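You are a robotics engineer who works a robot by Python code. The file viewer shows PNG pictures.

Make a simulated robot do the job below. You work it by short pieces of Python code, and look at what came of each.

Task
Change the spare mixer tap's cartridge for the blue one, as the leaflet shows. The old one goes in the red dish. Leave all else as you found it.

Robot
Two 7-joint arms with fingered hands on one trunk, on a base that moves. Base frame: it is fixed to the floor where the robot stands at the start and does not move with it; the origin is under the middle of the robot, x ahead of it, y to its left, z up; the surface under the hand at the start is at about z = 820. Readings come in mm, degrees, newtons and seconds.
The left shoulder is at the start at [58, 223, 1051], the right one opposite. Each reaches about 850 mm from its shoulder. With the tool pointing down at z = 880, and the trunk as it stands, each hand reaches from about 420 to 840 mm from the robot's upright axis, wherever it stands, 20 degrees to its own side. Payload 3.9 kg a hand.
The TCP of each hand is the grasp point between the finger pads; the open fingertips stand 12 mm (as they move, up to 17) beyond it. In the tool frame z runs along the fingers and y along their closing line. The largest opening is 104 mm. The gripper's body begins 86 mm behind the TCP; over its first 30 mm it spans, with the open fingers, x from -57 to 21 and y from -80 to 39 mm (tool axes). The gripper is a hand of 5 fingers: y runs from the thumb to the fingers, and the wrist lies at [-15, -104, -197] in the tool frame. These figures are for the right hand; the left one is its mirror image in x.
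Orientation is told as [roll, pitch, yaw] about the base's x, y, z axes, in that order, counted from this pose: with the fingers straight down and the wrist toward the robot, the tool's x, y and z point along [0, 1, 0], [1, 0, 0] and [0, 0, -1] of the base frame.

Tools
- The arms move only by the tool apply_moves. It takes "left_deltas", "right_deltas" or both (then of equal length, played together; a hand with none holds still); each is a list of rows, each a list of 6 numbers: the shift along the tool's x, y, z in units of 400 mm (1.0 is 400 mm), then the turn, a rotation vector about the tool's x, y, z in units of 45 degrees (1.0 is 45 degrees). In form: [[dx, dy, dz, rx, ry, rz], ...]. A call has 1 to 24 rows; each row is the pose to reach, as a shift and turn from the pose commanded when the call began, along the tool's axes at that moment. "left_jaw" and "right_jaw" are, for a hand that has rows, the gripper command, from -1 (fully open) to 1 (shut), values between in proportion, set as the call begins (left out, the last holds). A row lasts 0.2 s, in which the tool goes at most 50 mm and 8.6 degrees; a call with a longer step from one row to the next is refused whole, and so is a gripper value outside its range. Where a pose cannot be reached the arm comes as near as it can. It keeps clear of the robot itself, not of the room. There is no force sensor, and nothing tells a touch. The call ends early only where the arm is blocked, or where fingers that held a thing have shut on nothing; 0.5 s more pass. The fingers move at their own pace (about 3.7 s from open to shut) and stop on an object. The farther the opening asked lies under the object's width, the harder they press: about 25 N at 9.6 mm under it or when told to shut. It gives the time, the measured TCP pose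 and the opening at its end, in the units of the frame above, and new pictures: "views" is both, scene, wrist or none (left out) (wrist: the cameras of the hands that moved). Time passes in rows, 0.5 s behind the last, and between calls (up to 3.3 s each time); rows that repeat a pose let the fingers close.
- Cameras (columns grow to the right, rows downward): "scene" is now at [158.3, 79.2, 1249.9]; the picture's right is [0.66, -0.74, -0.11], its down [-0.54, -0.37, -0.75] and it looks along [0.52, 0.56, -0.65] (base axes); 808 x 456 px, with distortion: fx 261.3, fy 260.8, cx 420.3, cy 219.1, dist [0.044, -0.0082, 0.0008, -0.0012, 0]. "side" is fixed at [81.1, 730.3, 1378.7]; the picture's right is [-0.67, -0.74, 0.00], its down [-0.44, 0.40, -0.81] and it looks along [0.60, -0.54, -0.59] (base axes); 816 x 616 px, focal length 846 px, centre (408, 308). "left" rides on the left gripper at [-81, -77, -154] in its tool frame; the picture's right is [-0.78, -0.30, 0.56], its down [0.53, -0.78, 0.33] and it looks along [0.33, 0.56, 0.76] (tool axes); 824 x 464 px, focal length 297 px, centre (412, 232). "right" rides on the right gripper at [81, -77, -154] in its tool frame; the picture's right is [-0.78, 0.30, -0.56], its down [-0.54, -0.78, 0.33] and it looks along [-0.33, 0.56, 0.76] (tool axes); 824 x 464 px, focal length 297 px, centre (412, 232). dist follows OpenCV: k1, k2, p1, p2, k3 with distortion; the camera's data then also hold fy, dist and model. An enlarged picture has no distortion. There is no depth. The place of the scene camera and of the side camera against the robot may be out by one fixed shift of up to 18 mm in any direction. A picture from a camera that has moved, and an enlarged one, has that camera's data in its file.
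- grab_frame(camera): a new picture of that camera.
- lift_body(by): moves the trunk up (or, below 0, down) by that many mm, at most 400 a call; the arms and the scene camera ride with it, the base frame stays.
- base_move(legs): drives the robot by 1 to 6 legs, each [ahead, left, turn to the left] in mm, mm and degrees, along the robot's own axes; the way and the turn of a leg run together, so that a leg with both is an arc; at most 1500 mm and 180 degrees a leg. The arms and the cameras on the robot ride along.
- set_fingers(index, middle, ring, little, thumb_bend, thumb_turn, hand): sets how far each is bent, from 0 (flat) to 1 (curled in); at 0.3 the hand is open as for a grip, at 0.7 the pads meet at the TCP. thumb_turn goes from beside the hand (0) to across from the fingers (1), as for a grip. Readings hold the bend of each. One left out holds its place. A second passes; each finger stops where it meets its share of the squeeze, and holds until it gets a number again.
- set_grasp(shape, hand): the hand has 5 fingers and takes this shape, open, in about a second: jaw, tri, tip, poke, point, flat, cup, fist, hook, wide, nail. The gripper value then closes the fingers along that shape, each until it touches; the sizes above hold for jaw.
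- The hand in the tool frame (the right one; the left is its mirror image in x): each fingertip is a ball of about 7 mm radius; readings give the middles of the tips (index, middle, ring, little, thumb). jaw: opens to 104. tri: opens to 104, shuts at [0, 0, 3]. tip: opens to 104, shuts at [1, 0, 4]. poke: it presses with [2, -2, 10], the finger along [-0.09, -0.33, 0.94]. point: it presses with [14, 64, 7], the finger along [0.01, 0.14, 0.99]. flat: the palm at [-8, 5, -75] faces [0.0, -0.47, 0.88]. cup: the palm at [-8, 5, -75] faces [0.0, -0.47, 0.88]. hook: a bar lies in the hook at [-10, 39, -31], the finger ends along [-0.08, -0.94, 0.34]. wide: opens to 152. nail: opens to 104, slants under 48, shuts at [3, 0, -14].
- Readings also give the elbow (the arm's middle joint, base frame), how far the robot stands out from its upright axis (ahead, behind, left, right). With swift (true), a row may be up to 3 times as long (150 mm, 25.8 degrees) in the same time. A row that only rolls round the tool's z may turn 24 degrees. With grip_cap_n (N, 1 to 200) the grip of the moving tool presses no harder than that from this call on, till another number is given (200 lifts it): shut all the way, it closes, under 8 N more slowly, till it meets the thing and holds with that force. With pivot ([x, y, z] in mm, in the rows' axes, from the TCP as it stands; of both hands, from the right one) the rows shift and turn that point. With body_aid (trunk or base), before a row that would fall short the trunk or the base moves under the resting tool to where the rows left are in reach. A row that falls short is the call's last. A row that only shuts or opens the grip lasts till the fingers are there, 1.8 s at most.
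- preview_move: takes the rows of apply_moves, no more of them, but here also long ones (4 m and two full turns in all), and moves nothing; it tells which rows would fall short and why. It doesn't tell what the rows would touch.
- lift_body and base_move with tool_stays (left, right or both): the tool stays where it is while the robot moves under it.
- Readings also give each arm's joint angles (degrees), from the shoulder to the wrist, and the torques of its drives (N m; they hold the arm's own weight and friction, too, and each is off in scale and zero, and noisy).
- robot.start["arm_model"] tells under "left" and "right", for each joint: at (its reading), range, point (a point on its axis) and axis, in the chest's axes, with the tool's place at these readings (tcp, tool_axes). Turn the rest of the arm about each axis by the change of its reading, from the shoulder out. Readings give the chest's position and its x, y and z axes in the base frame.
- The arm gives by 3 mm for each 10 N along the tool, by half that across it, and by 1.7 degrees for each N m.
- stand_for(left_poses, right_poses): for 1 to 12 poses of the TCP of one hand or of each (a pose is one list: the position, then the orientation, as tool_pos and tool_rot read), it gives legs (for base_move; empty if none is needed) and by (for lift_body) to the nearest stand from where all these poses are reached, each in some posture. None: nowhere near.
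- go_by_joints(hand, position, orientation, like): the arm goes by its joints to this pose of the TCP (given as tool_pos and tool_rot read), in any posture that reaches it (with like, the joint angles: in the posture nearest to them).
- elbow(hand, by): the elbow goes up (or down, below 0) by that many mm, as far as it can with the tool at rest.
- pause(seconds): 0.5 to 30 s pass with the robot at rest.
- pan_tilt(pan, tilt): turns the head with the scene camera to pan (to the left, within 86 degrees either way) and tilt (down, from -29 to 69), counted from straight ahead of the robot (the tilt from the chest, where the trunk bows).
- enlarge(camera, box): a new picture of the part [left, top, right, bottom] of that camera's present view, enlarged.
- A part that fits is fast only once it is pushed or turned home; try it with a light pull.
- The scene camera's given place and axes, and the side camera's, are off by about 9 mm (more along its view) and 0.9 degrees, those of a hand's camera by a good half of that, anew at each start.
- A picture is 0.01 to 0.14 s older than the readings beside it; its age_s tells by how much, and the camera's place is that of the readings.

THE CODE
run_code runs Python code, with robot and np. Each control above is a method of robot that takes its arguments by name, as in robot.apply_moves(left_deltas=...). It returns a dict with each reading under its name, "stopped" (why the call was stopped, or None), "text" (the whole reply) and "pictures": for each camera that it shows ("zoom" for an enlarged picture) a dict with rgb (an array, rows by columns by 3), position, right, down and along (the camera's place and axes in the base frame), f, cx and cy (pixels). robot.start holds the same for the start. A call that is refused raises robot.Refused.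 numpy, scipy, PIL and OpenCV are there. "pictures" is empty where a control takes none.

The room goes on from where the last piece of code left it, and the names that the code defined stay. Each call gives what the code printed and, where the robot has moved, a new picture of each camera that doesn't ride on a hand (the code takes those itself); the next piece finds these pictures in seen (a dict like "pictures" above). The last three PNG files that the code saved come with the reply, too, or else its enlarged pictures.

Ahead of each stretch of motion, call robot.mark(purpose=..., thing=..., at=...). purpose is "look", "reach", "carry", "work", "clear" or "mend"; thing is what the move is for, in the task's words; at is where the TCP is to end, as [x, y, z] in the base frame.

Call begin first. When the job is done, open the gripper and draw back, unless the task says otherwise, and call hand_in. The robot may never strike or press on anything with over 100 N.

Request:
begin()

```text
The code runs in /workdir/runs/start0.
time: 0.0
left_tool_pos: [327.5, 367.2, 1028.6]
left_tool_rot: [0.0, 0.0, 0.0]
left_gripper_width: 103.5
left_shape: jaw
left_bend: [0.3, 0.3, 0.3, 0.3, 0.3, 0.97]
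left_fingertips: [[-6.0, 58.3, 2.9], [11.4, 58.6, 4.4], [28.1, 59.9, -0.1], [42.3, 56.6, -19.1], [0.4, -58.5, 1.7]]
left_joint angles: [60.0, 115.5, -18.3, 132.9, 106.5, -71.0, 33.0]
left_joint torques: [1.69, 6.04, 4.28, -2.72, -0.39, 0.76, 0.08]
left_elbow: [-32.8, 519.2, 1150.7]
right_tool_pos: [430.3, 76.2, 1070.1]
right_tool_rot: [0.0, 0.1, -0.1]
right_gripper_width: 103.8
right_shape: jaw
right_bend: [0.3, 0.3, 0.3, 0.3, 0.3, 0.97]
right_fingertips: [[6.3, 57.8, 3.0], [-10.9, 58.8, 3.6], [-28.0, 59.3, -0.1], [-42.5, 57.3, -18.9], [-0.3, -59.6, 2.6]]
right_joint angles: [132.2, 6.8, -82.9, 97.8, -93.5, 97.0, -89.5]
right_joint torques: [9.05, 2.59, 5.18, -3.29, -1.07, -0.06, 0.18]
right_elbow: [334.9, -241.9, 1228.9]
trunk travel left (down, up): [-175.0, 217.0]
robot x, y, heading: [-4.9, 0.6, -0.1]
stands out: [506.0, 424.0, 602.0, 293.0]
chest position: [18.1, 1.4, 1056.6]
chest axes: [[0.9859, -0.0003, -0.1672], [0.0, 1.0, -0.0021], [0.1672, 0.002, 0.9859]]
head pan, tilt: [42.0, 33.6]
at 0 s; pictures: scene, side
```

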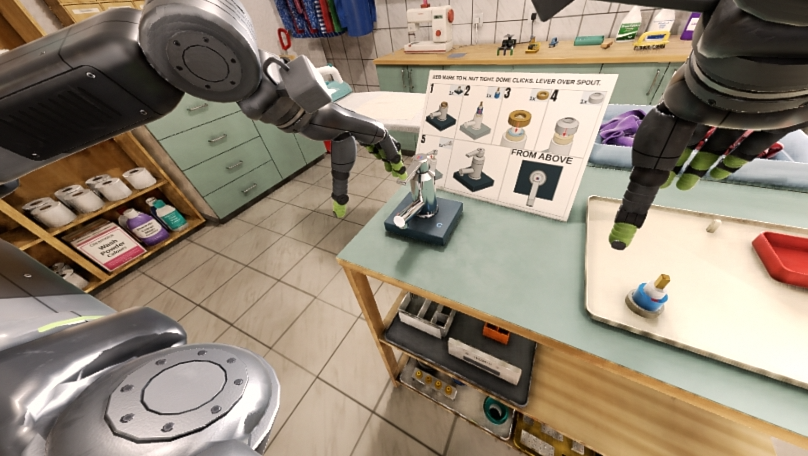

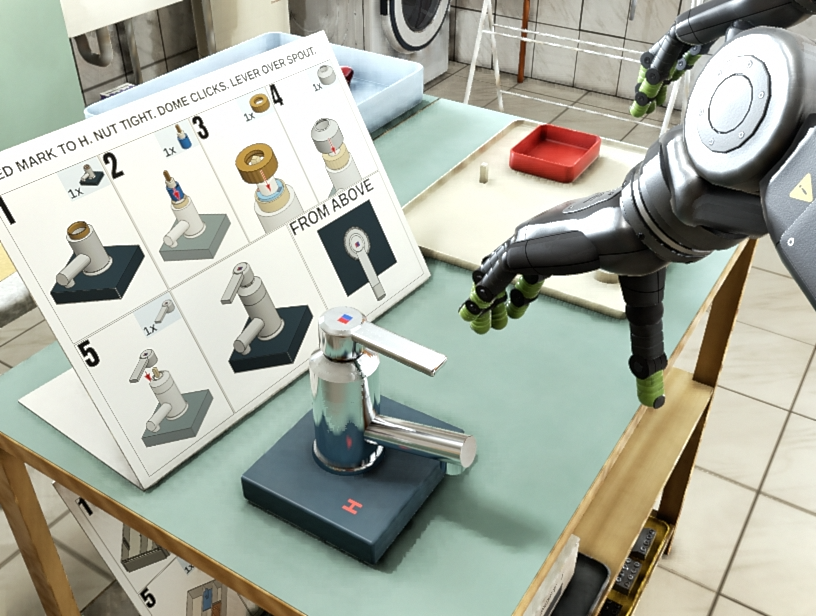

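```python
from PIL import Image
import json
def save(p,name):
    Image.fromarray(np.asarray(p['rgb']).astype('uint8')).save(name)
def zoom(cam,box,name):
    r=robot.enlarge(camera=cam,box=box); p=r['pictures']['zoom']; save(p,name); return p
z1=zoom('scene',[410,60,630,230],'a.png')
z2=zoom('side',[0,20,440,360],'b.png')
z3=zoom('side',[220,280,520,580],'c.png')
print(robot.start.keys()); print(robot.start['arm_model'])
for k,v in robot.start['pictures'].items(): print(k,{a:b for a,b in v.items() if a!='rgb'})
print({a:b for a,b in z1.items() if a!='rgb'}, z1['rgb'].shape)
```

```text
dict_keys(['stopped', 'text', 'time', 'left_tool_pos', 'left_tool_rot', 'left_gripper_width', 'left_shape', 'left_bend', 'left_fingertips', 'left_joint angles', 'left_joint torques', 'left_elbow', 'right_tool_pos', 'right_tool_rot', 'right_gripper_width', 'right_shape', 'right_bend', 'right_fingertips', 'right_joint angles', 'right_joint torques', 'right_elbow', 'trunk travel left (down, up)', 'robot x, y, heading', 'stands out', 'chest position', 'chest axes', 'head pan, tilt', 'pictures', 'arm_model'])
{'left': {'at': [60.0, 115.51, -18.27, 132.91, 106.47, -71.02, 33.04], 'range': [[-66.0, 170.0], [-23.0, 147.0], [-147.0, 147.0], [2.0, 144.0], [-164.0, 164.0], [-115.0, 115.0], [-172.0, 172.0]], 'point': [[39.4, 151.4, 0.9], [39.3, 220.9, 1.0], [2.6, 309.5, 22.3], [-68.6, 519.0, 85.7], [11.3, 484.1, 132.2], [171.9, 378.0, 204.5], [211.9, 378.2, 166.7]], 'axis': [[0.0003, -1.0, -0.002], [0.4995, -0.0016, 0.8663], [0.3734, -0.902, -0.2169], [0.5857, 0.4105, -0.6988], [-0.7811, 0.5161, -0.3515], [-0.3735, -0.8373, -0.3993], [-0.7272, -0.0029, 0.6864]], 'slides': [False, False, False, False, False, False, False], 'tcp': [308.0, 363.7, 27.5], 'tool_axes': [[-0.0008, 1.0, 0.0033], [0.9858, 0.0003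, 0.1677], [0.1677, 0.0034, -0.9858]]}, 'right': {'at': [132.18, 6.8, -82.95, 97.78, -93.46, 96.97, -89.48], 'range': [[-66.0, 170.0], [-23.0, 147.0], [-147.0, 147.0], [2.0, 144.0], [-164.0, 164.0], [-115.0, 115.0], [-172.0, 172.0]], 'point': [[39.5, -155.7, 0.2], [39.5, -225.2, 0.1], [111.8, -237.0, 65.6], [280.5, -244.7, 222.0], [285.9, -148.4, 243.4], [266.3, 55.7, 259.9], [306.3, 55.8, 222.1]], 'axis': [[0.0003, -1.0, -0.002], [0.6718, 0.0017, -0.7407], [0.7356, -0.1195, 0.6668], [-0.6775, -0.1236, 0.7251], [-0.0953, 0.9922, 0.0801], [-0.6871, -0.0074, -0.7265], [0.7265, 0.0029, -0.6871]], 'slides': [False, False, False, False, False, False, False], 'tcp': [402.2, 71.4, 82.8], 'tool_axes': [[-0.0009, 1.0, 0.0032], [0.986, 0.0004, 0.1667], [0.1667, 0.0033, -0.986]]}}
scene {'position': array([ 158.3,   79.2, 1249.9]), 'right': array([ 0.6596, -0.7435, -0.1103]), 'down': array([-0.5445, -0.3715, -0.752 ]), 'along': array([ 0.5181,  0.5561, -0.6499]), 'f': 261.3, 'cx': 420.3, 'cy': 219.1, 'fy': 260.8, 'dist': array([ 0.044 , -0.0082,  0.0008, -0.0012,  0.    ]), 'model': 'radial', 'age_s': 0.036}
right {'position': array([ 353.6,  158.2, 1223.7]), 'right': array([ 0.2975, -0.7757,  0.5565]), 'down': array([-0.7762, -0.536 , -0.3322]), 'along': array([ 0.5559, -0.3331, -0.7615]), 'f': 297.1, 'cx': 412.0, 'cy': 232.0, 'age_s': 0.04}
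left {'position': array([ 250.3,  287.5, 1184.2]), 'right': array([-0.2954, -0.7773, -0.5555]), 'down': array([-0.7768,  0.534 , -0.3339]), 'along': array([ 0.5562,  0.3328, -0.7615]), 'f': 297.1, 'cx': 412.0, 'cy': 232.0, 'age_s': 0.031}
side {'position': array([  81.1,  730.3, 1378.7]), 'right': array([-0.671 , -0.7414,  0.    ]), 'down': array([-0.4366,  0.3952, -0.8082]), 'along': array([ 0.5992, -0.5424, -0.5889]), 'f': 846.2, 'cx': 408.0, 'cy': 308.0, 'age_s': 0.061}
{'position': array([ 158.3,   79.2, 1249.9]), 'right': array([ 0.6596, -0.7435, -0.1103]), 'down': array([-0.5445, -0.3715, -0.752 ]), 'along': array([ 0.5181,  0.5561, -0.6499]), 'f': 707.2, 'cx': 140.0, 'cy': 425.7, 'age_s': 0.036} (455, 808, 3)
at 0 s; pictures: a.png, b.png, c.png
```

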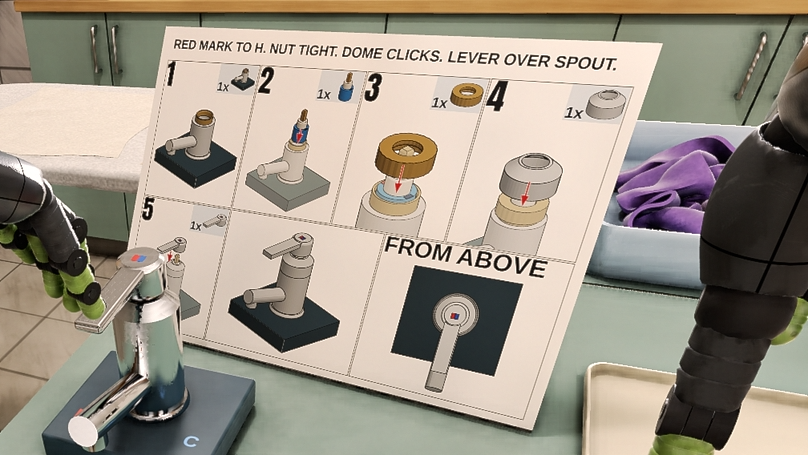

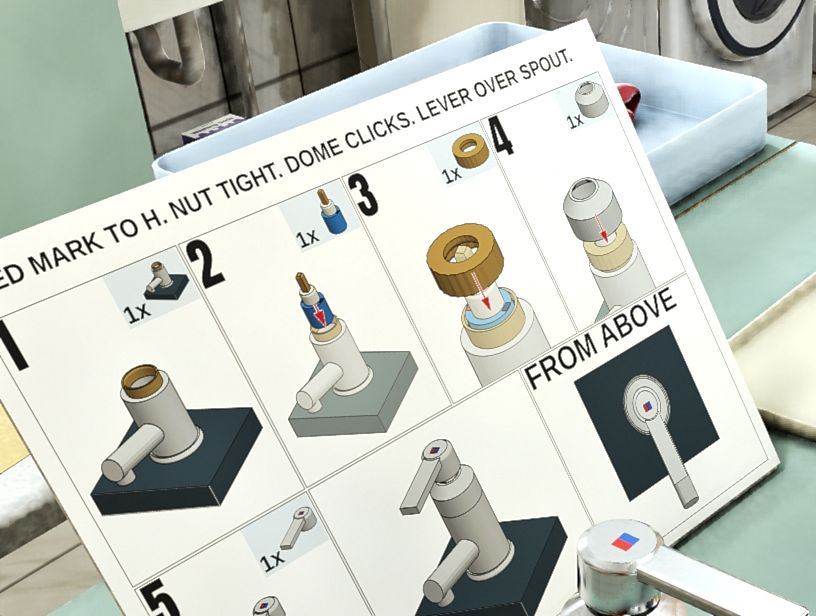

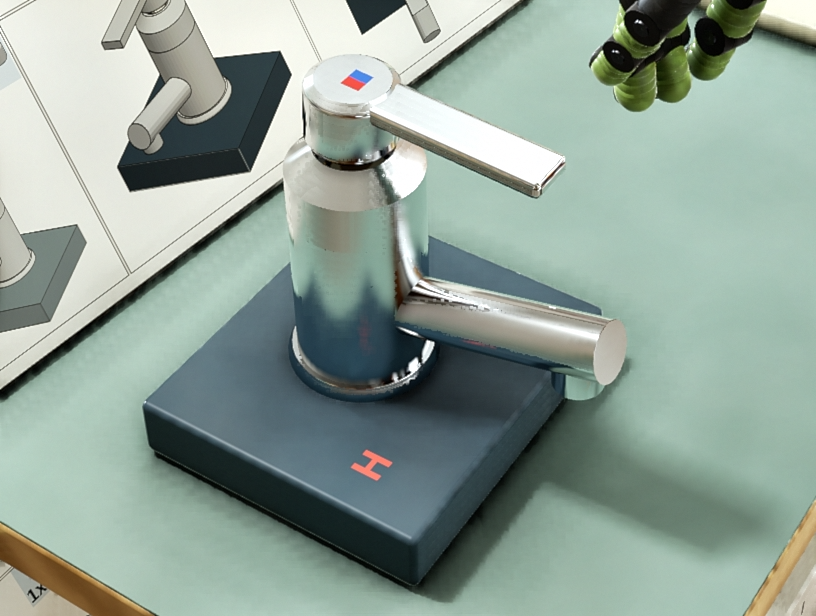

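```python
z4=zoom('scene',[600,250,700,330],'a.png')
L0=robot.grab_frame(camera='left')['pictures']['left']; save(L0,'b.png')
R0=robot.grab_frame(camera='right')['pictures']['right']; save(R0,'c.png')
```

```text
at 0 s; pictures: a.png, b.png, c.png
```

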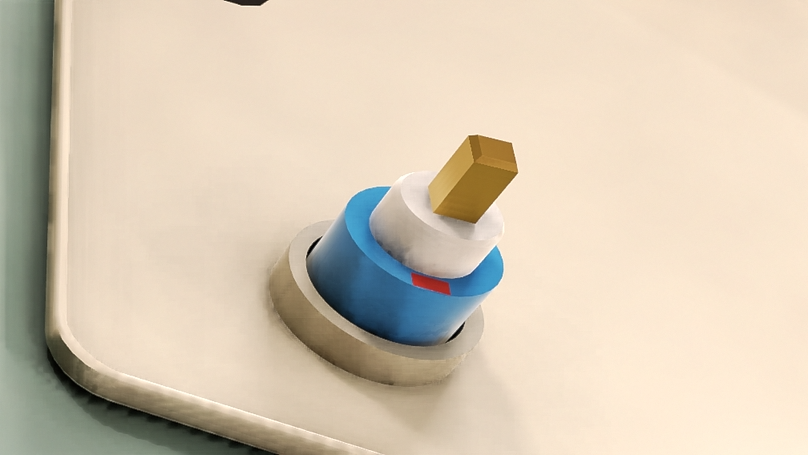

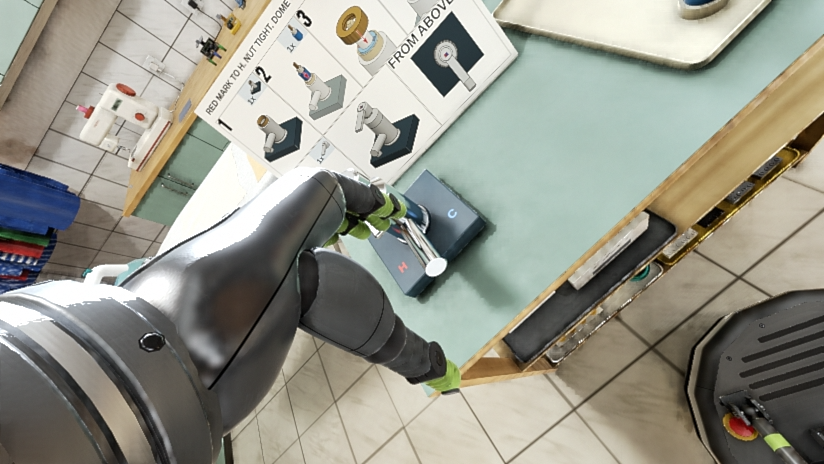

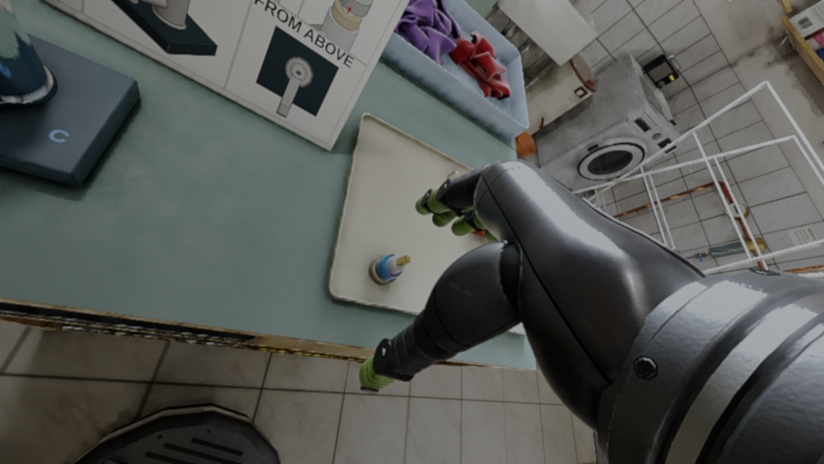

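```python
z5=zoom('side',[130,110,290,270],'a.png')
z6=zoom('side',[220,60,380,240],'b.png')
z7=zoom('side',[400,100,680,320],'c.png')
```

```text
at 0 s; pictures: a.png, b.png, c.png
```

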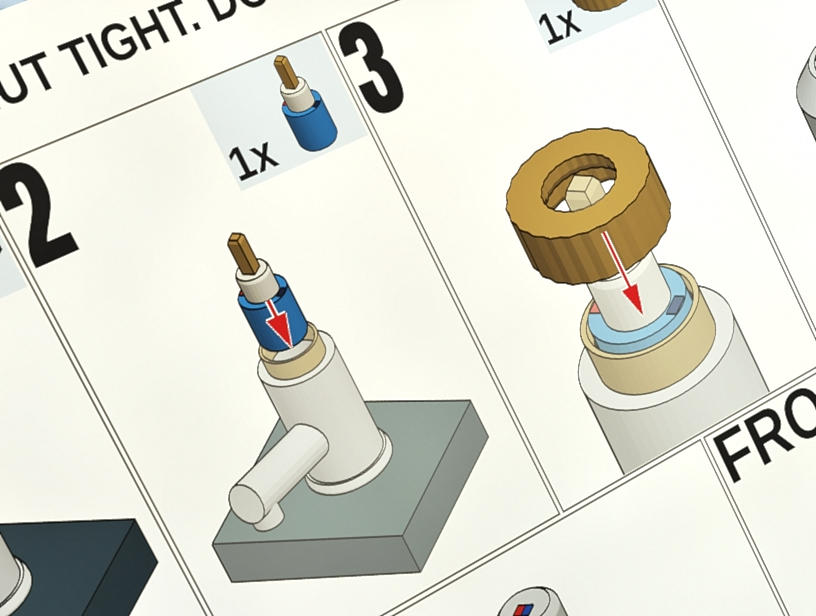

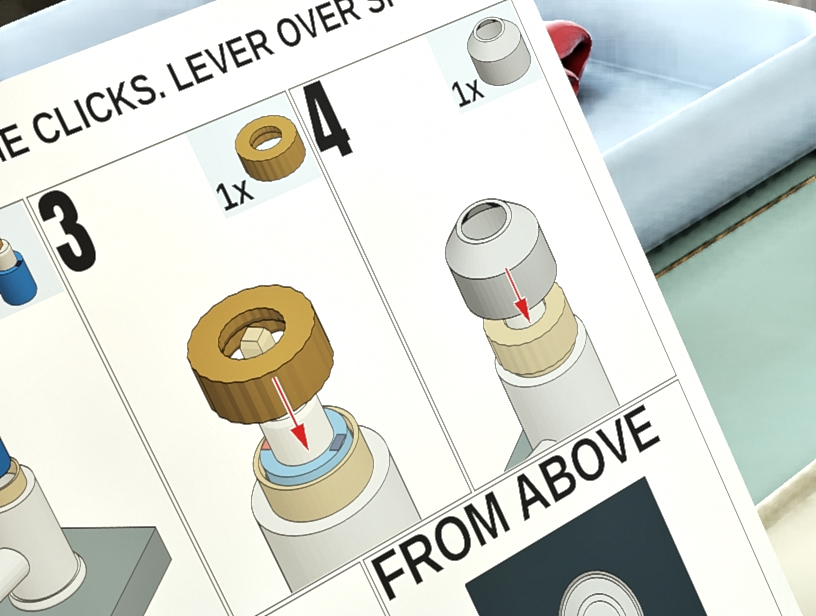

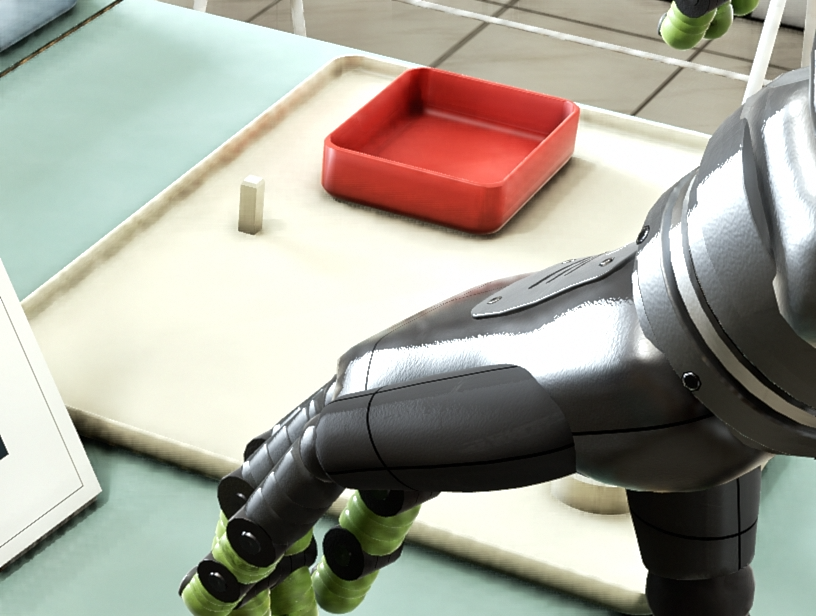

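```python
import cv2
from scipy.spatial.transform import Rotation as Rot
from scipy.optimize import least_squares
np.set_printoptions(precision=2,suppress=True,linewidth=160)
def camR(p): return np.array([p['right'],p['down'],p['along']],float)
def ray(p,uv):
    fy=p.get('fy',p['f']); K=np.array([[p['f'],0,p['cx']],[0,fy,p['cy']],[0,0,1]])
    if p.get('dist') is not None:
        xy=cv2.undistortPoints(np.array([[uv]],float),K,np.array(p['dist'],float))[0,0]
    else: xy=np.array([(uv[0]-p['cx'])/p['f'],(uv[1]-p['cy'])/fy])
    d=camR(p).T@np.array([xy[0],xy[1],1]); return np.array(p['position'],float),d/np.linalg.norm(d)
def proj(p,X):
    X=np.atleast_2d(np.array(X,float)); c=(X-np.array(p['position']))@camR(p).T
    x=c[:,0]/c[:,2]; y=c[:,1]/c[:,2]
    if p.get('dist') is not None:
        k1,k2,p1,p2,k3=p['dist']; r2=x*x+y*y; rad=1+k1*r2+k2*r2**2+k3*r2**3
        x,y=x*rad+2*p1*x*y+p2*(r2+2*x*x), y*rad+p1*(r2+2*y*y)+2*p2*x*y
    return np.stack([p['f']*x+p['cx'],p.get('fy',p['f'])*y+p['cy']],1)
def onz(p,uv,z):
    o,d=ray(p,uv); return o+d*(z-o[2])/d[2]
def tri(*obs):
    A=np.zeros((3,3));b=np.zeros(3);rs=[ray(p,uv) for p,uv in obs]
    for o,d in rs:
        M=np.eye(3)-np.outer(d,d);A+=M;b+=M@o
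    X=np.linalg.solve(A,b)
    return X,[round(float(np.linalg.norm(np.cross(X-o,d))),1) for o,d in rs]
t_sc=zoom('scene',[360,150,490,250],'a.png')
t_l=zoom('left',[340,160,520,310],'b.png')
t_sd=zoom('side',[290,290,490,440],'c.png')
```

```text
at 0 s; pictures: a.png, b.png, c.png
```

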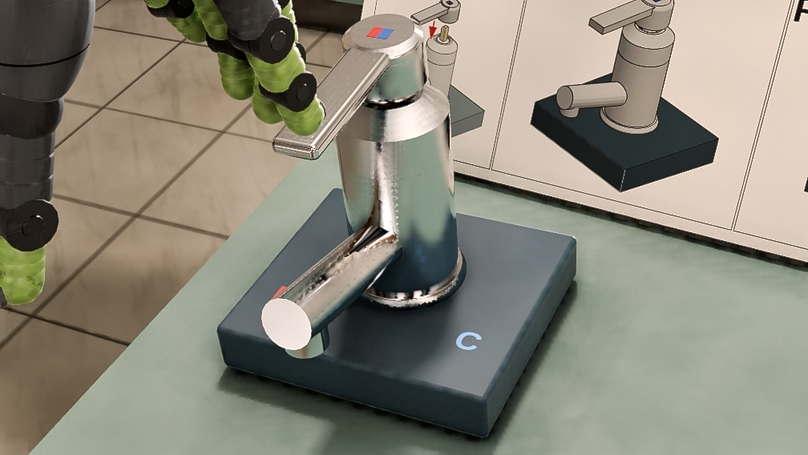

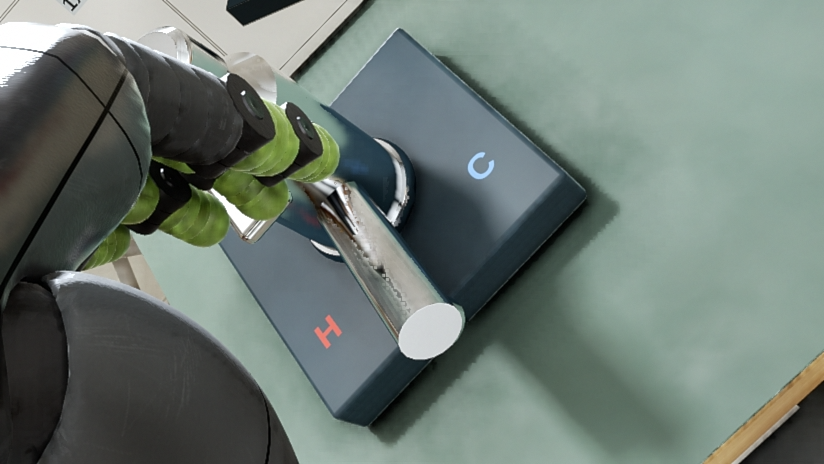

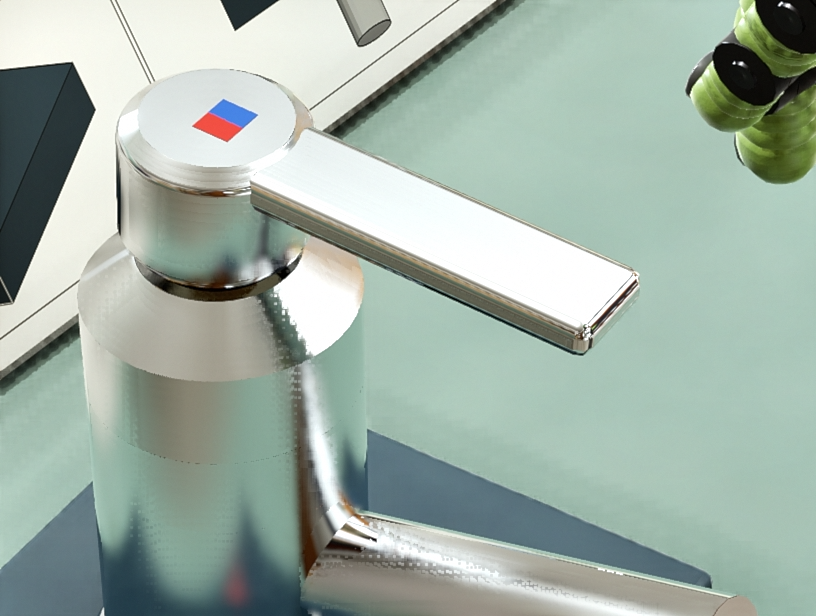

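```python
F={'mark':[(t_sc,(379,33)),(t_sd,(225,120))],
'spout':[(t_sc,(286,323)),(t_l,(431,331)),(z3,(610,352))],
'C':[(t_sc,(468,341)),(t_l,(481,166)),(R0,(58,136))],
'H':[(t_l,(328,331)),(z3,(371,465))],
'FL':[(t_sc,(218,327)),(t_l,(335,417)),(z3,(415,545))],
'FR':[(t_sc,(487,400)),(t_l,(566,176)),(z3,(601,308))],
'BR':[(t_sc,(575,237)),(t_l,(399,28)),(R0,(137,80))],
'BL':[(t_sc,(335,188)),(z3,(144,403))],
'levL':[(t_sc,(274,141)),(t_sd,(583,332))],
'levR':[(t_sc,(313,149)),(t_sd,(637,274))],
}
for k,v in F.items(): print(k,*tri(*v))
r_c=zoom('right',[340,230,440,305],'a.png')
r_t=zoom('right',[0,0,400,225],'b.png')
sc_tr=zoom('scene',[570,180,808,340],'c.png')
```

```text
mark [496.23 420.78 997.61] [4.1, 4.1]
spout [389.63 392.54 917.32] [4.6, 0.3, 4.3]
C [477.05 366.04 860.12] [1.5, 2.5, 2.8]
H [445.61 461.72 857.6 ] [1.8, 1.8]
FL [408.2  472.96 859.32] [5.2, 1.5, 5.2]
FR [448.83 334.25 857.37] [3.9, 1.4, 3.5]
BR [576.4  372.79 857.09] [1.9, 2.6, 3.3]
BL [532.81 508.66 859.04] [3.8, 3.8]
levL [414.61 407.32 990.31] [4.7, 4.7]
levR [419.31 389.38 990.37] [4.4, 4.4]
at 0 s; pictures: a.png, b.png, c.png
```

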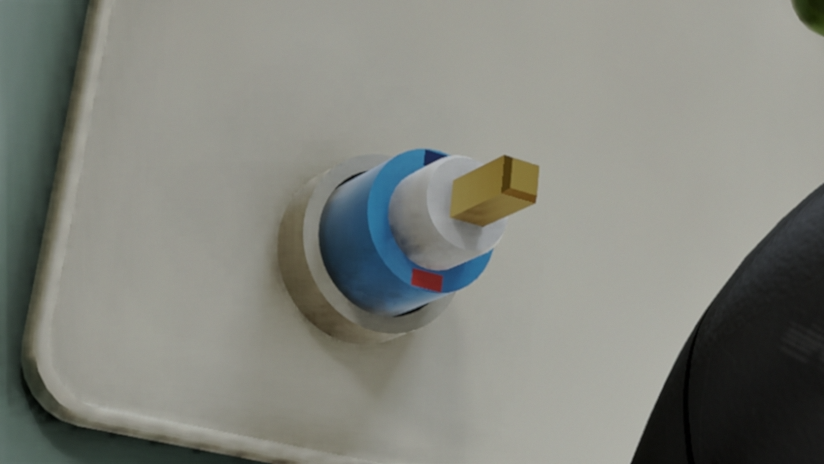

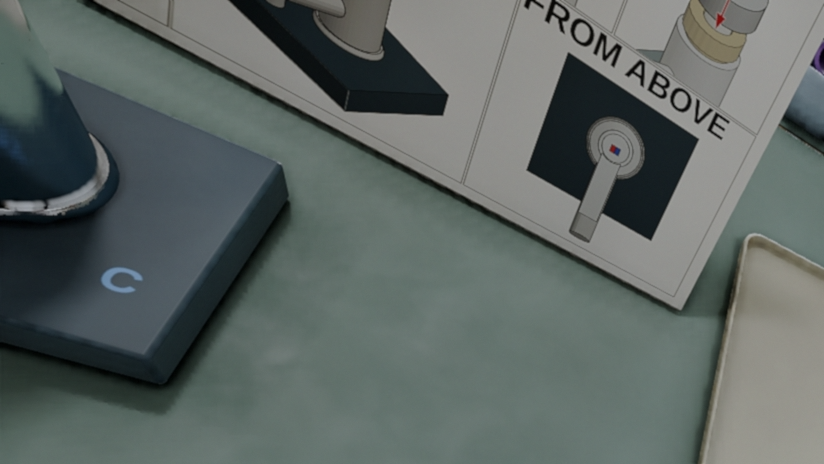

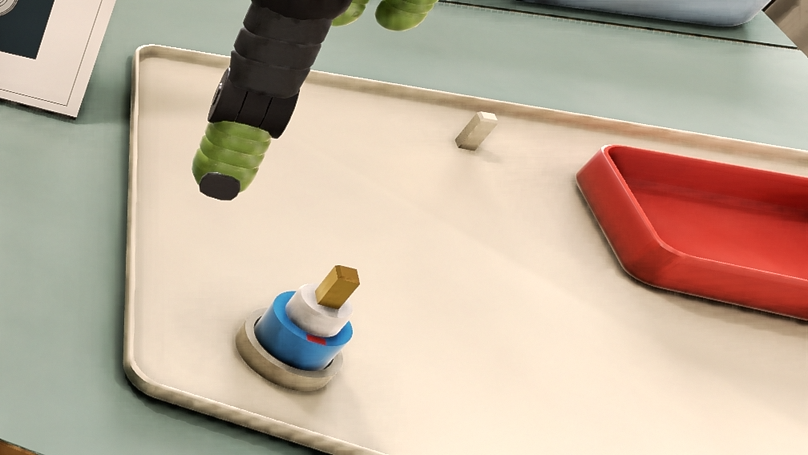

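```python
F.update({'stem':[(z4,(496,153)),(r_c,(522,180))],
'red':[(z4,(431,284)),(r_c,(427,281))],
'pegtop':[(sc_tr,(487,116)),(z7,(253,179))],
'leafBR':[(sc_tr,(77,116)),(r_t,(680,309)),(z7,(100,492)),(L0,(519,55))],
'dishBL':[(sc_tr,(607,146)),(z7,(327,137))],
'leafmark':[(z1,(455,316)),(z2,(648,406)),(r_t,(615,150)),(L0,(445,51))],
'leafTR':[(z1,(661,44)),(z2,(587,20))],
})
F['C'][2]=(r_t,(122,280)); F['BR'][2]=(r_t,(279,163)); F['FR'].append((r_t,(150,357)))
for k,v in F.items(): print(k,*tri(*v))
S0=robot.start['pictures']['scene']; D0=robot.start['pictures']['side']
for n,uv in dict(tblFL=(337,259),tblF=(800,385),trayFL=(587,316),trayBL=(589,196),trayF=(800,381)).items(): print(n,onz(S0,uv,825))
for n,uv in dict(dFL=(500,188),dBL=(327,137),dBR=(418,68),dFR=(578,102)).items(): print(n,onz(z7,uv,860))
for n,uv in dict(leafBL=(145,490),leafBR=(431,276),trayBR=(520,120)).items(): print(n,onz(D0,uv,825))
hl_sd=zoom('side',[440,200,720,420],'a.png')
hl_sc=zoom('scene',[310,120,430,230],'b.png')
hl_l=zoom('left',[300,150,500,410],'c.png')
```

```text
mark [496.23 420.78 997.61] [4.1, 4.1]
spout [389.63 392.54 917.32] [4.6, 0.3, 4.3]
C [477.85 366.38 859.14] [1.3, 2.7, 2.7]
H [445.61 461.72 857.6 ] [1.8, 1.8]
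FL [408.2  472.96 859.32] [5.2, 1.5, 5.2]
FR [450.5  335.35 857.7 ] [2.9, 2.0, 5.3, 5.4]
BR [575.27 372.61 858.37] [2.4, 2.7, 4.0]
BL [532.81 508.66 859.04] [3.8, 3.8]
levL [414.61 407.32 990.31] [4.7, 4.7]
levR [419.31 389.38 990.37] [4.4, 4.4]
stem [558.73  -0.88 884.64] [1.8, 1.8]
red [543.67  -4.44 844.98] [1.5, 1.5]
pegtop [791.47 -54.65 854.71] [0.7, 0.7]
leafBR [672.19 165.65 833.35] [4.0, 8.4, 4.7, 1.4]
dishBL [ 793.06 -110.21  857.42] [1.9, 1.9]
leafmark [692.85 252.44 904.74] [5.2, 5.1, 6.1, 3.6]
leafTR [ 817.76  185.46 1083.93] [0.7, 0.7]
tblFL [290.28 507.51 825.  ]
tblF [ 531.26 -155.58  825.  ]
trayFL [472.05  60.1  825.  ]
trayBL [798.42 154.14 825.  ]
trayF [ 537.24 -155.84  825.  ]
dFL [ 698.87 -128.88  860.  ]
dBL [ 792.77 -108.92  860.  ]
dBR [ 816.91 -206.86  860.  ]
dFR [ 733.89 -235.46  860.  ]
leafBL [599.31 565.53 825.  ]
leafBR [673.61 157.6  825.  ]
trayBR [ 902.69 -254.88  825.  ]
at 0 s; pictures: a.png, b.png, c.png
```

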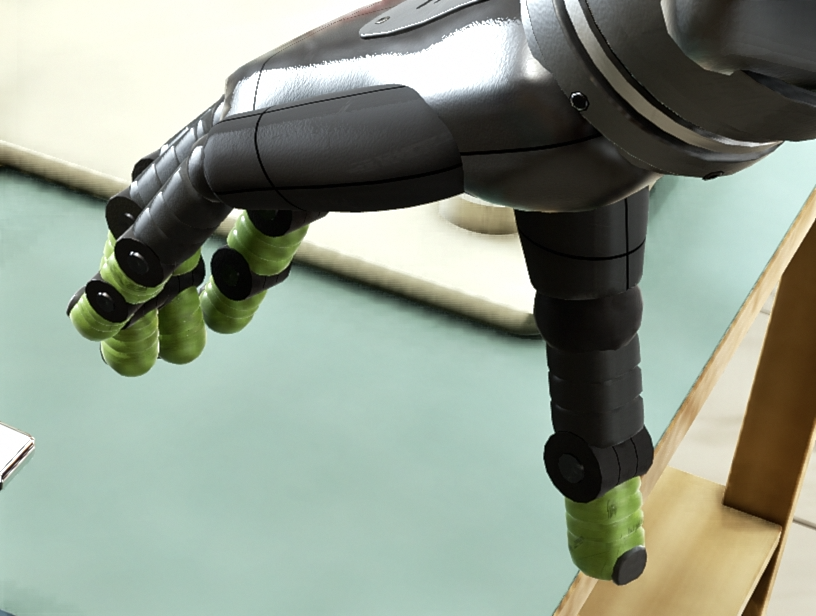

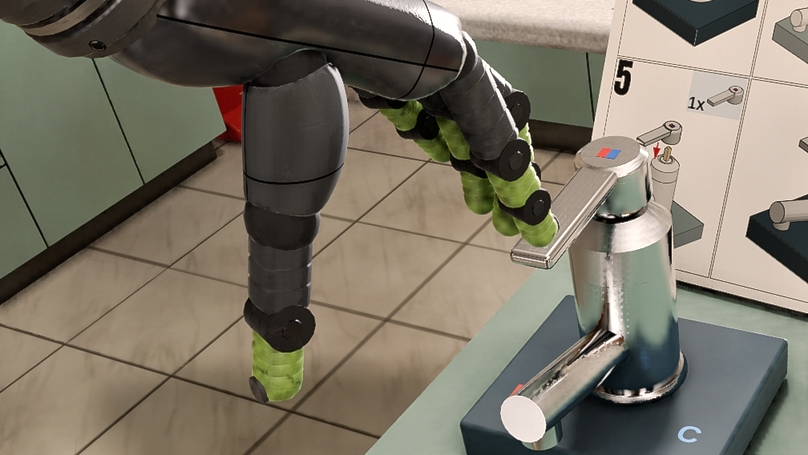

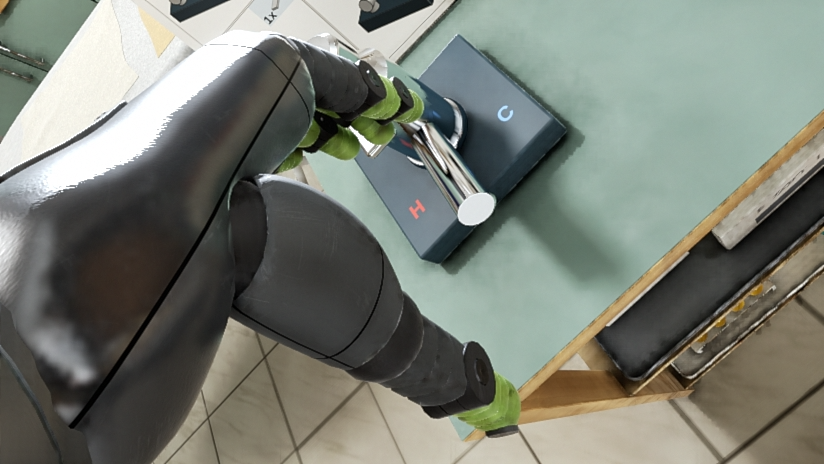

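```python
R00=np.array([[0,1,0],[1,0,0],[0,0,-1]],float).T
def Rrpy(rpy): return Rot.from_euler('xyz',rpy,degrees=True).as_matrix()@R00
def rpyR(R): return Rot.from_matrix(R@R00.T).as_euler('xyz',degrees=True)
def pose(st,h): return np.array(st[h+'_tool_pos'],float),Rrpy(st[h+'_tool_rot'])
def tips(st,h):
    p,R=pose(st,h); return p+np.array(st[h+'_fingertips'])@R.T
def overlay(p,pts,name,r=7,lines=()):
    im=np.ascontiguousarray(np.asarray(p['rgb']).astype('uint8')).copy()
    for X in pts:
        uv=proj(p,X)[0]; d=(np.array(X)-p['position'])@p['along']
        if d>0: cv2.circle(im,(int(uv[0]*16),int(uv[1]*16)),max(16,int(16*r*p['f']/d)),(255,0,255),1,cv2.LINE_AA,4)
    for Ls in lines:
        uv=proj(p,Ls); cv2.polylines(im,[(uv*16).astype(np.int32)],False,(255,0,0),1,cv2.LINE_AA,4)
    Image.fromarray(im).save(name)
st=robot.start
overlay(hl_sd,tips(st,'left'),'a.png');overlay(hl_sc,tips(st,'left'),'b.png');overlay(hl_l,tips(st,'left'),'c.png')
```

```text
at 0 s; pictures: a.png, b.png, c.png
```

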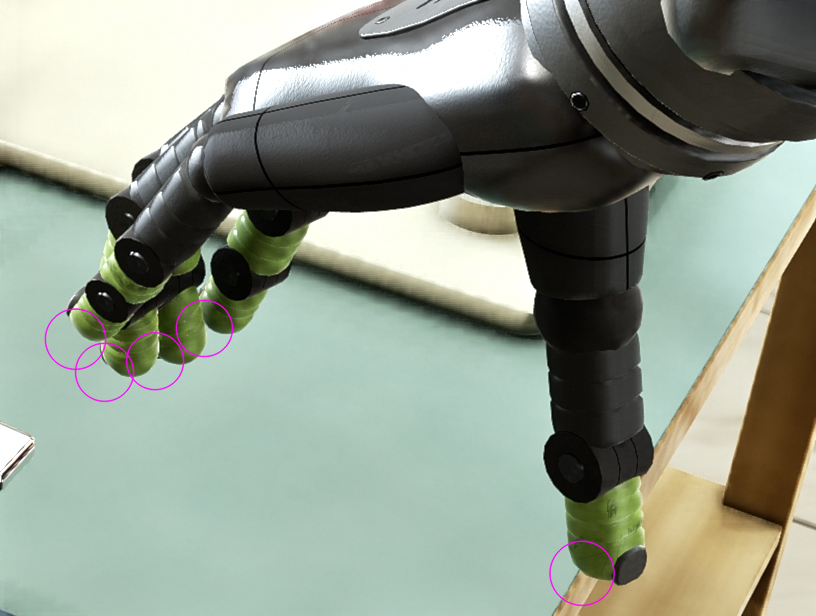

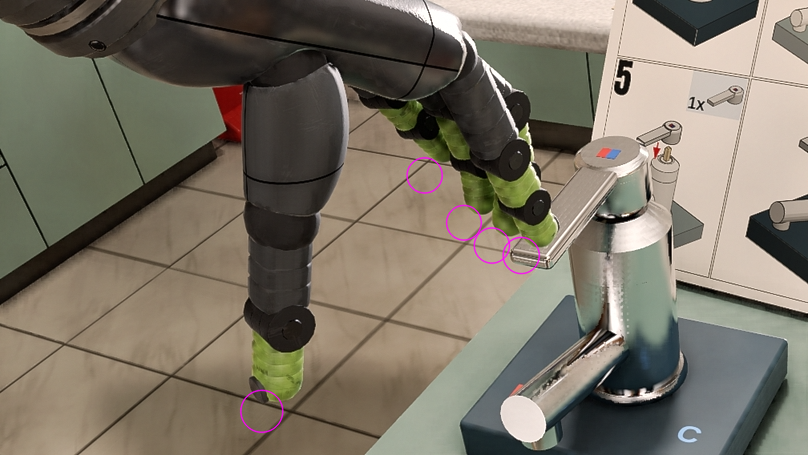

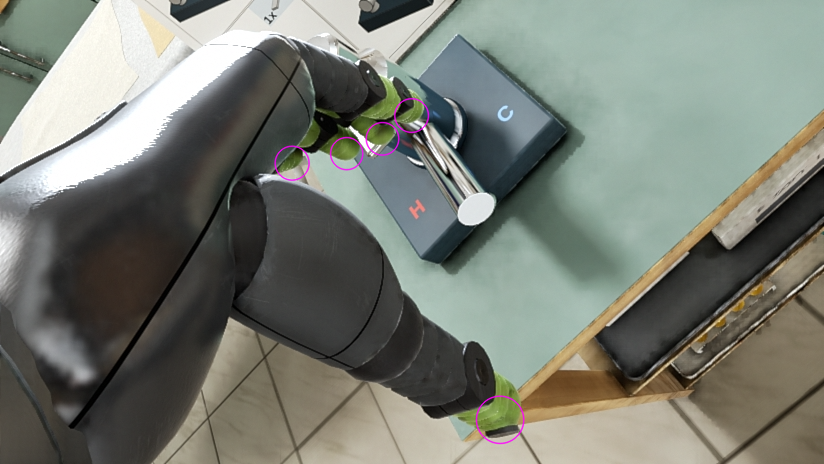

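```python
hr_sd=zoom('side',[600,30,730,130],'a.png')
hr_sc=zoom('scene',[580,130,808,260],'b.png')
hr_r=zoom('right',[320,160,530,400],'c.png')
overlay(hr_sd,tips(st,'right'),'a.png');overlay(hr_sc,tips(st,'right'),'b.png');overlay(hr_r,tips(st,'right'),'c.png')
for p in (hr_sd,hr_sc,hr_r): print(proj(p,tips(st,'right')))
```

```text
[[211.99 495.54]
 [273.89 466.89]
 [341.35 413.28]
 [429.3  274.07]
 [954.87 733.96]]
[[218.11 174.37]
 [285.37 190.87]
 [363.7  197.  ]
 [467.49 158.69]
 [134.35 404.62]]
[[417.3  108.51]
 [450.18 131.45]
 [488.07 150.52]
 [548.45 159.14]
 [320.43 443.98]]
at 0 s; pictures: a.png, b.png, c.png
```

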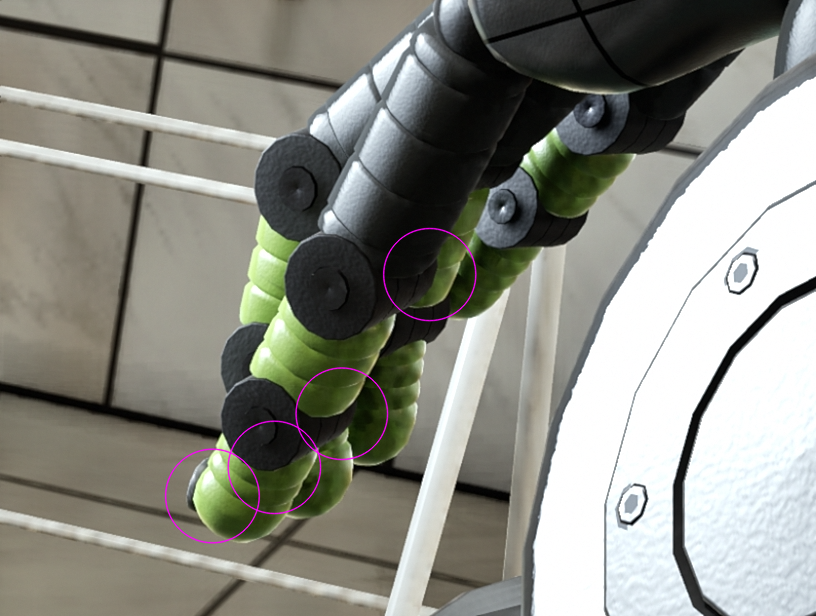

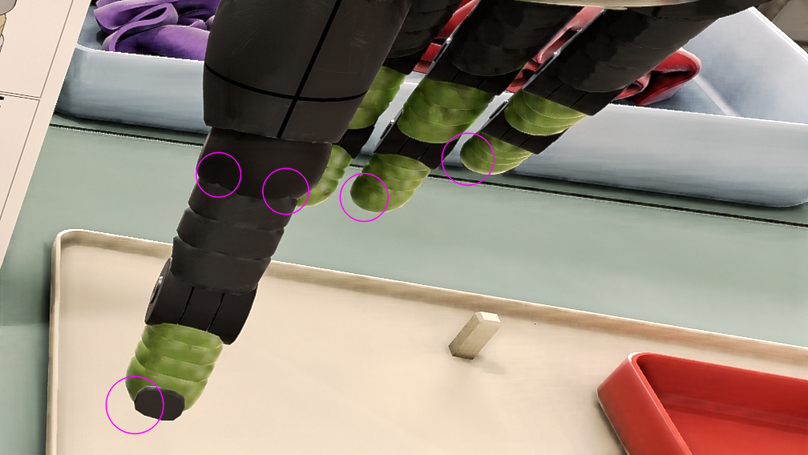

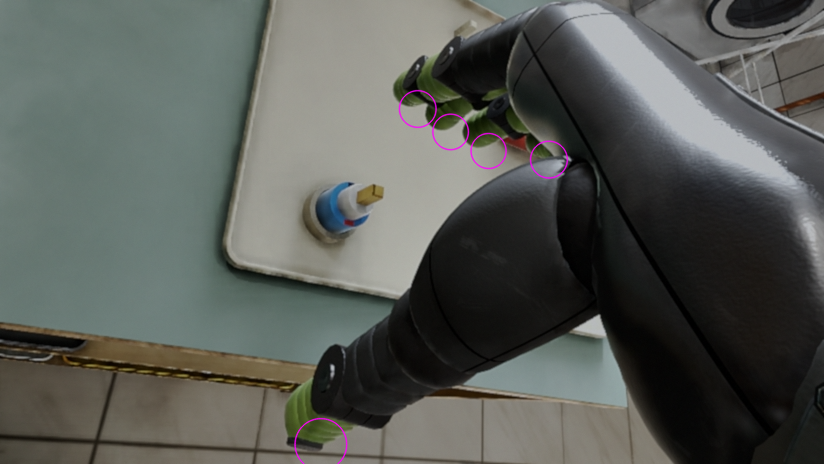

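```python
for p in (z1,z4,t_sc,sc_tr,S0,hl_sc,hr_sc): p['cam']='scene'
for p in (z2,z3,z5,z6,z7,t_sd,D0,hl_sd,hr_sd): p['cam']='side'
for p in (L0,t_l,hl_l): p['cam']='left'
for p in (R0,r_c,r_t,hr_r): p['cam']='right'
def zoom(cam,box,name=None):
    r=robot.enlarge(camera=cam,box=[int(round(b)) for b in box]); p=r['pictures']['zoom']; p['cam']=cam
    if name: save(p,name)
    return p
def grab(cam,name=None):
    p=robot.grab_frame(camera=cam)['pictures'][cam]; p['cam']=cam
    if name: save(p,name)
    return p
CAMS=['scene','side','left','right']
COR={c:np.zeros(6) for c in CAMS}
def fix(p,cor=None):
    c=(cor or COR)[p['cam']]; R=camR(p); q=dict(p)
    q['position']=np.array(p['position'])+R.T@c[:3]
    R2=Rot.from_rotvec(np.radians(c[3:])).as_matrix()@R
    q['right'],q['down'],q['along']=R2; return q
KN=[]  # (pic, uv, X, sigma)
tl=tips(st,'left'); tr=tips(st,'right')
for p,T,uvs in [(hl_sd,tl,[(227,308),(181,338),(130,349),(95,315),(603,550)]),
 (hl_sc,tl,[(540,229),(510,219),(480,197),(440,149),(280,381)]),
 (hl_l,tl,[(409,108),(379,130),(345,146),(288,158),(498,412)]),
 (hr_sd,tr,[(241,497),(308,475),(375,423),(476,282),None]),
 (hr_sc,tr,[None,(305,185),(378,190),(487,152),(163,385)]),
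 (hr_r,tr,[(410,90),(442,112),(480,131),(543,143),(309,422)])]:
    for X,uv in zip(T,uvs):
        if uv: KN.append((p,uv,X,1.2))
def res_ob(q,uv,X):
    o,d=ray(q,uv); e=(X-o)-d*((X-o)@d); a=np.cross(d,q['down']); a/=np.linalg.norm(a); b=np.cross(d,a)
    return np.array([e@a,e@b])
SIG={k:0.5 for k in F}; SIG.update(FL=1.5,FR=2,BR=1.5,BL=1.5,levL=1,levR=1,leafBR=1.5,dishBL=3,leafTR=1.5,pegtop=1,leafmark=1)
PT={}
def bundle(verbose=True):
    keys=list(F)
    x0=np.concatenate([np.concatenate([COR[c] for c in CAMS])]+[PT.get(k,tri(*[(fix(p),uv) for p,uv in F[k]])[0]) for k in keys])
    def f(x):
        cor={c:x[6*i:6*i+6] for i,c in enumerate(CAMS)}; cache={}
        def fx(p):
            if id(p) not in cache: cache[id(p)]=fix(p,cor)
            return cache[id(p)]
        r=[]
        for c in CAMS:
            s=np.array([7,7,10,.6,.6,.6]) if c in('scene','side') else np.array([3,3,4,.35,.35,.35])
            r.append(cor[c]/s)
        for p,uv,X,s in KN: r.append(res_ob(fx(p),uv,X)/s)
        for i,k in enumerate(keys):
            X=x[24+3*i:27+3*i]
            for p,uv in F[k]: r.append(res_ob(fx(p),uv,X)/SIG.get(k,0.5))
        return np.concatenate(r)
    s=least_squares(f,x0,loss='soft_l1',f_scale=2,max_nfev=15)
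    for i,c in enumerate(CAMS): COR[c]=s.x[6*i:6*i+6]
    for i,k in enumerate(keys): PT[k]=s.x[24+3*i:27+3*i]
    if verbose:
        print(COR,s.cost)
        for k in keys: print(k,PT[k],tri(*[(fix(p),uv) for p,uv in F[k]])[1])
        print([round(float(np.linalg.norm(res_ob(fix(p),uv,X))),1) for p,uv,X,s in KN])
bundle()
```

```text
{'scene': array([-9.74,  8.31,  0.8 ,  0.03, -0.63,  1.31]), 'side': array([-6.21, 10.14, -7.18, -0.5 ,  0.05,  0.37]), 'left': array([ 0.38,  1.48,  1.15,  0.43, -0.13, -0.05]), 'right': array([ 2.87,  5.3 , -0.78,  0.43,  0.01,  0.14])} 26.522699907241744
mark [496.08 428.5  990.44] [0.2, 0.2]
spout [389.66 396.78 907.86] [0.2, 0.3, 0.2]
C [476.82 368.5  848.61] [0.2, 0.1, 0.2]
H [447.5  467.08 849.21] [0.0, 0.0]
FL [408.44 478.17 848.17] [0.7, 0.7, 1.1]
FR [450.89 337.23 847.68] [0.6, 1.8, 0.7, 1.0]
BR [576.15 375.12 848.  ] [0.5, 0.9, 0.6]
BL [534.72 515.17 848.36] [0.2, 0.2]
levL [413.62 413.69 982.23] [0.0, 0.0]
levR [418.49 395.6  982.58] [0.2, 0.2]
stem [542.29   1.39 899.39] [0.1, 0.1]
red [528.38  -2.78 860.57] [0.0, 0.0]
pegtop [803.31 -56.07 852.67] [0.4, 0.4]
leafBR [678.53 164.44 824.18] [1.8, 1.2, 1.0, 3.7]
dishBL [ 805.89 -113.1   855.79] [1.4, 1.4]
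leafmark [700.22 253.99 895.21] [1.0, 0.7, 0.5, 2.1]
leafTR [ 823.03  193.71 1084.43] [0.2, 0.2]
[0.6, 1.1, 0.7, 1.5, 0.4, 1.1, 1.1, 0.2, 0.8, 1.3, 0.2, 0.5, 0.6, 1.1, 0.2, 1.3, 0.9, 0.9, 1.7, 0.5, 1.0, 0.3, 0.8, 0.2, 0.8, 0.9, 1.2, 1.1]
at 0 s; pictures: none, as the robot has not moved
```

```python
def circ(c,r,z=None,n=64):
    a=np.linspace(0,2*np.pi,n+1); z=c[2] if z is None else z
    return np.stack([c[0]+r*np.cos(a),c[1]+r*np.sin(a),np.full(n+1,z)],1)
def fitcirc(obs,x0,fixed={}):
    # obs: list of (pic,[uv...]); params cx,cy,z,r
    free=[i for i in range(4) if i not in fixed]
    def full(x):
        v=np.array(x0,float); v[free]=x
        for i,a in fixed.items(): v[i]=a
        return v
    def f(x):
        v=full(x); return [np.linalg.norm(onz(fix(p),uv,v[2])[:2]-v[:2])-v[3] for p,uvs in obs for uv in uvs]
    s=least_squares(f,np.array(x0,float)[free]); return full(s.x),np.round(s.fun,1)
TAP=np.array([496.08,428.5])
fx={0:TAP[0],1:TAP[1]}
print('top flat',fitcirc([(t_sd,[(139,120),(220,168),(295,115),(215,70),(165,155)])],[496,428,990,14],{2:990.3}))
print('hub top rim',fitcirc([(t_sd,[(117,135),(150,177),(215,191),(313,125)])],[496,428,987,17],fx))
print('hub bottom',fitcirc([(t_sd,[(121,235),(160,275),(220,289),(280,272)])],[496,428,965,17],fx))
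print('dome top',fitcirc([(t_sd,[(135,265),(170,291),(220,300),(270,290),(302,258)])],[496,428,960,16],fx))
print('dome shoulder',fitcirc([(t_sd,[(79,295),(110,348),(170,375),(225,381),(300,362),(350,325),(364,285)]),(t_sc,[(345,133),(385,142),(425,133),(449,108)])],[496,428,950,25]))
print('dome seam',fitcirc([(t_sd,[(105,425),(160,456),(215,463),(270,457)])],[496,428,930,25],fx))
CAR=PT['stem'][:2]
print('blue top',fitcirc([(z4,[(344,218),(375,187),(375,268),(420,289),(460,295),(503,270)]),(r_c,[(368,210),(385,165),(425,149),(385,265),(435,293),(492,255)])],[542,1,860,17]))
print('white top',fitcirc([(z4,[(399,192),(420,171),(430,230),(475,242),(504,222)]),(r_c,[(427,200),(440,165),(465,156),(445,243),(478,254),(504,230)])],[542,1,875,12]))
print('ring top',fitcirc([(z4,[(289,255),(320,222),(320,320),(380,355),(440,358),(484,320)]),(r_c,[(303,235),(325,175),(370,155),(325,300),(390,333),(445,308)])],[542,1,835,22]))
print('ring bot',fitcirc([(z4,[(270,285),(300,343),(360,378),(420,384)]),(r_c,[(279,250),(300,310),(360,342),(295,195)])],[542,1,825,22]))
```

```text
top flat (array([498.01, 428.84, 990.3 ,  15.06]), array([-0.3,  0.7, -0.5,  0.5, -0.3]))
hub top rim (array([496.08, 428.5 , 987.74,  18.54]), array([ 1.9,  0.6, -0.4, -2.1]))
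hub bottom (array([496.08, 428.5 , 967.74,  21.14]), array([ 0. ,  0.4,  0.9, -1.3]))
dome top (array([496.08, 428.5 , 961.61,  17.44]), array([ 1.9,  1.1,  0.3, -0.6, -2.7]))
dome shoulder (array([499.19, 428.81, 948.5 ,  27.68]), array([ 0.2, -0.3, -0.2,  0.3, -0.2, -0. , -0. ,  0.1,  0.2, -0.2,  0. ]))
dome seam (array([496.08, 428.5 , 934.11,  32.74]), array([-0.2,  0.7,  0.1, -0.6]))
blue top (array([542.66,   1.57, 860.15,  17.55]), array([-0. ,  0. ,  1.1, -0.1, -0.7,  0.1, -0.4, -0.2,  0. ,  0. , -0.2,  0.3]))
white top (array([542.58,   1.42, 876.02,  11.32]), array([-0.1,  0.1,  0.4, -0.3,  0. , -0.6, -0.1,  0.4,  0.2,  0.3, -0.4]))
ring top (array([543.34,   1.11, 835.5 ,  22.62]), array([-0.3,  0.4,  0.9,  0.8, -1.2,  0.5, -0.5, -0.2, -0.1, -0.1, -0.3,  0.1]))
ring bot (array([543.26,   1.34, 821.34,  21.73]), array([-0. ,  0.3, -0. , -0.2, -0.4, -0. ,  0.2,  0.2]))
at 0 s; pictures: none, as the robot has not moved
```

```python
TAP=np.array([498.8,429.1]); fx={0:TAP[0],1:TAP[1]}
print('hub top rim',fitcirc([(t_sd,[(117,135),(150,177),(215,191),(313,125)])],[496,428,987,17],fx))
print('hub bottom',fitcirc([(t_sd,[(121,235),(160,275),(220,289),(280,272)])],[496,428,965,17],fx))
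print('dome top',fitcirc([(t_sd,[(135,265),(170,291),(220,300),(270,290),(302,258)])],[496,428,960,16],fx))
print('dome seam',fitcirc([(t_sd,[(105,425),(160,456),(215,463),(270,457)])],[496,428,930,25],{**fx,3:27.5}))
Ls=[circ(TAP,r,z) for r,z in [(15,990.3),(18.5,986),(18.5,963),(16.5,959),(27.5,948.5),(27.5,927),(27.5,853),(31,848.5)]]
overlay(fix(t_sd),[],'a.png',lines=Ls);overlay(fix(t_sc),[],'b.png',lines=Ls)
z8=zoom('side',[100,240,330,460],'c.png')
```

```text
hub top rim (array([498.8 , 429.1 , 986.89,  18.44]), array([-0.1, -0.3,  0.2,  0.2]))
hub bottom (array([498.8 , 429.1 , 964.13,  18.77]), array([ 0.1, -0.5,  0.5, -0.1]))
dome top (array([498.8 , 429.1 , 959.46,  16.8 ]), array([ 0.4, -0.2, -0. ,  0.3, -0.4]))
dome seam (array([498.8 , 429.1 , 927.64,  27.5 ]), array([ 0.5,  0.2, -0.2, -0.2]))
at 0 s; pictures: a.png, b.png, c.png
```

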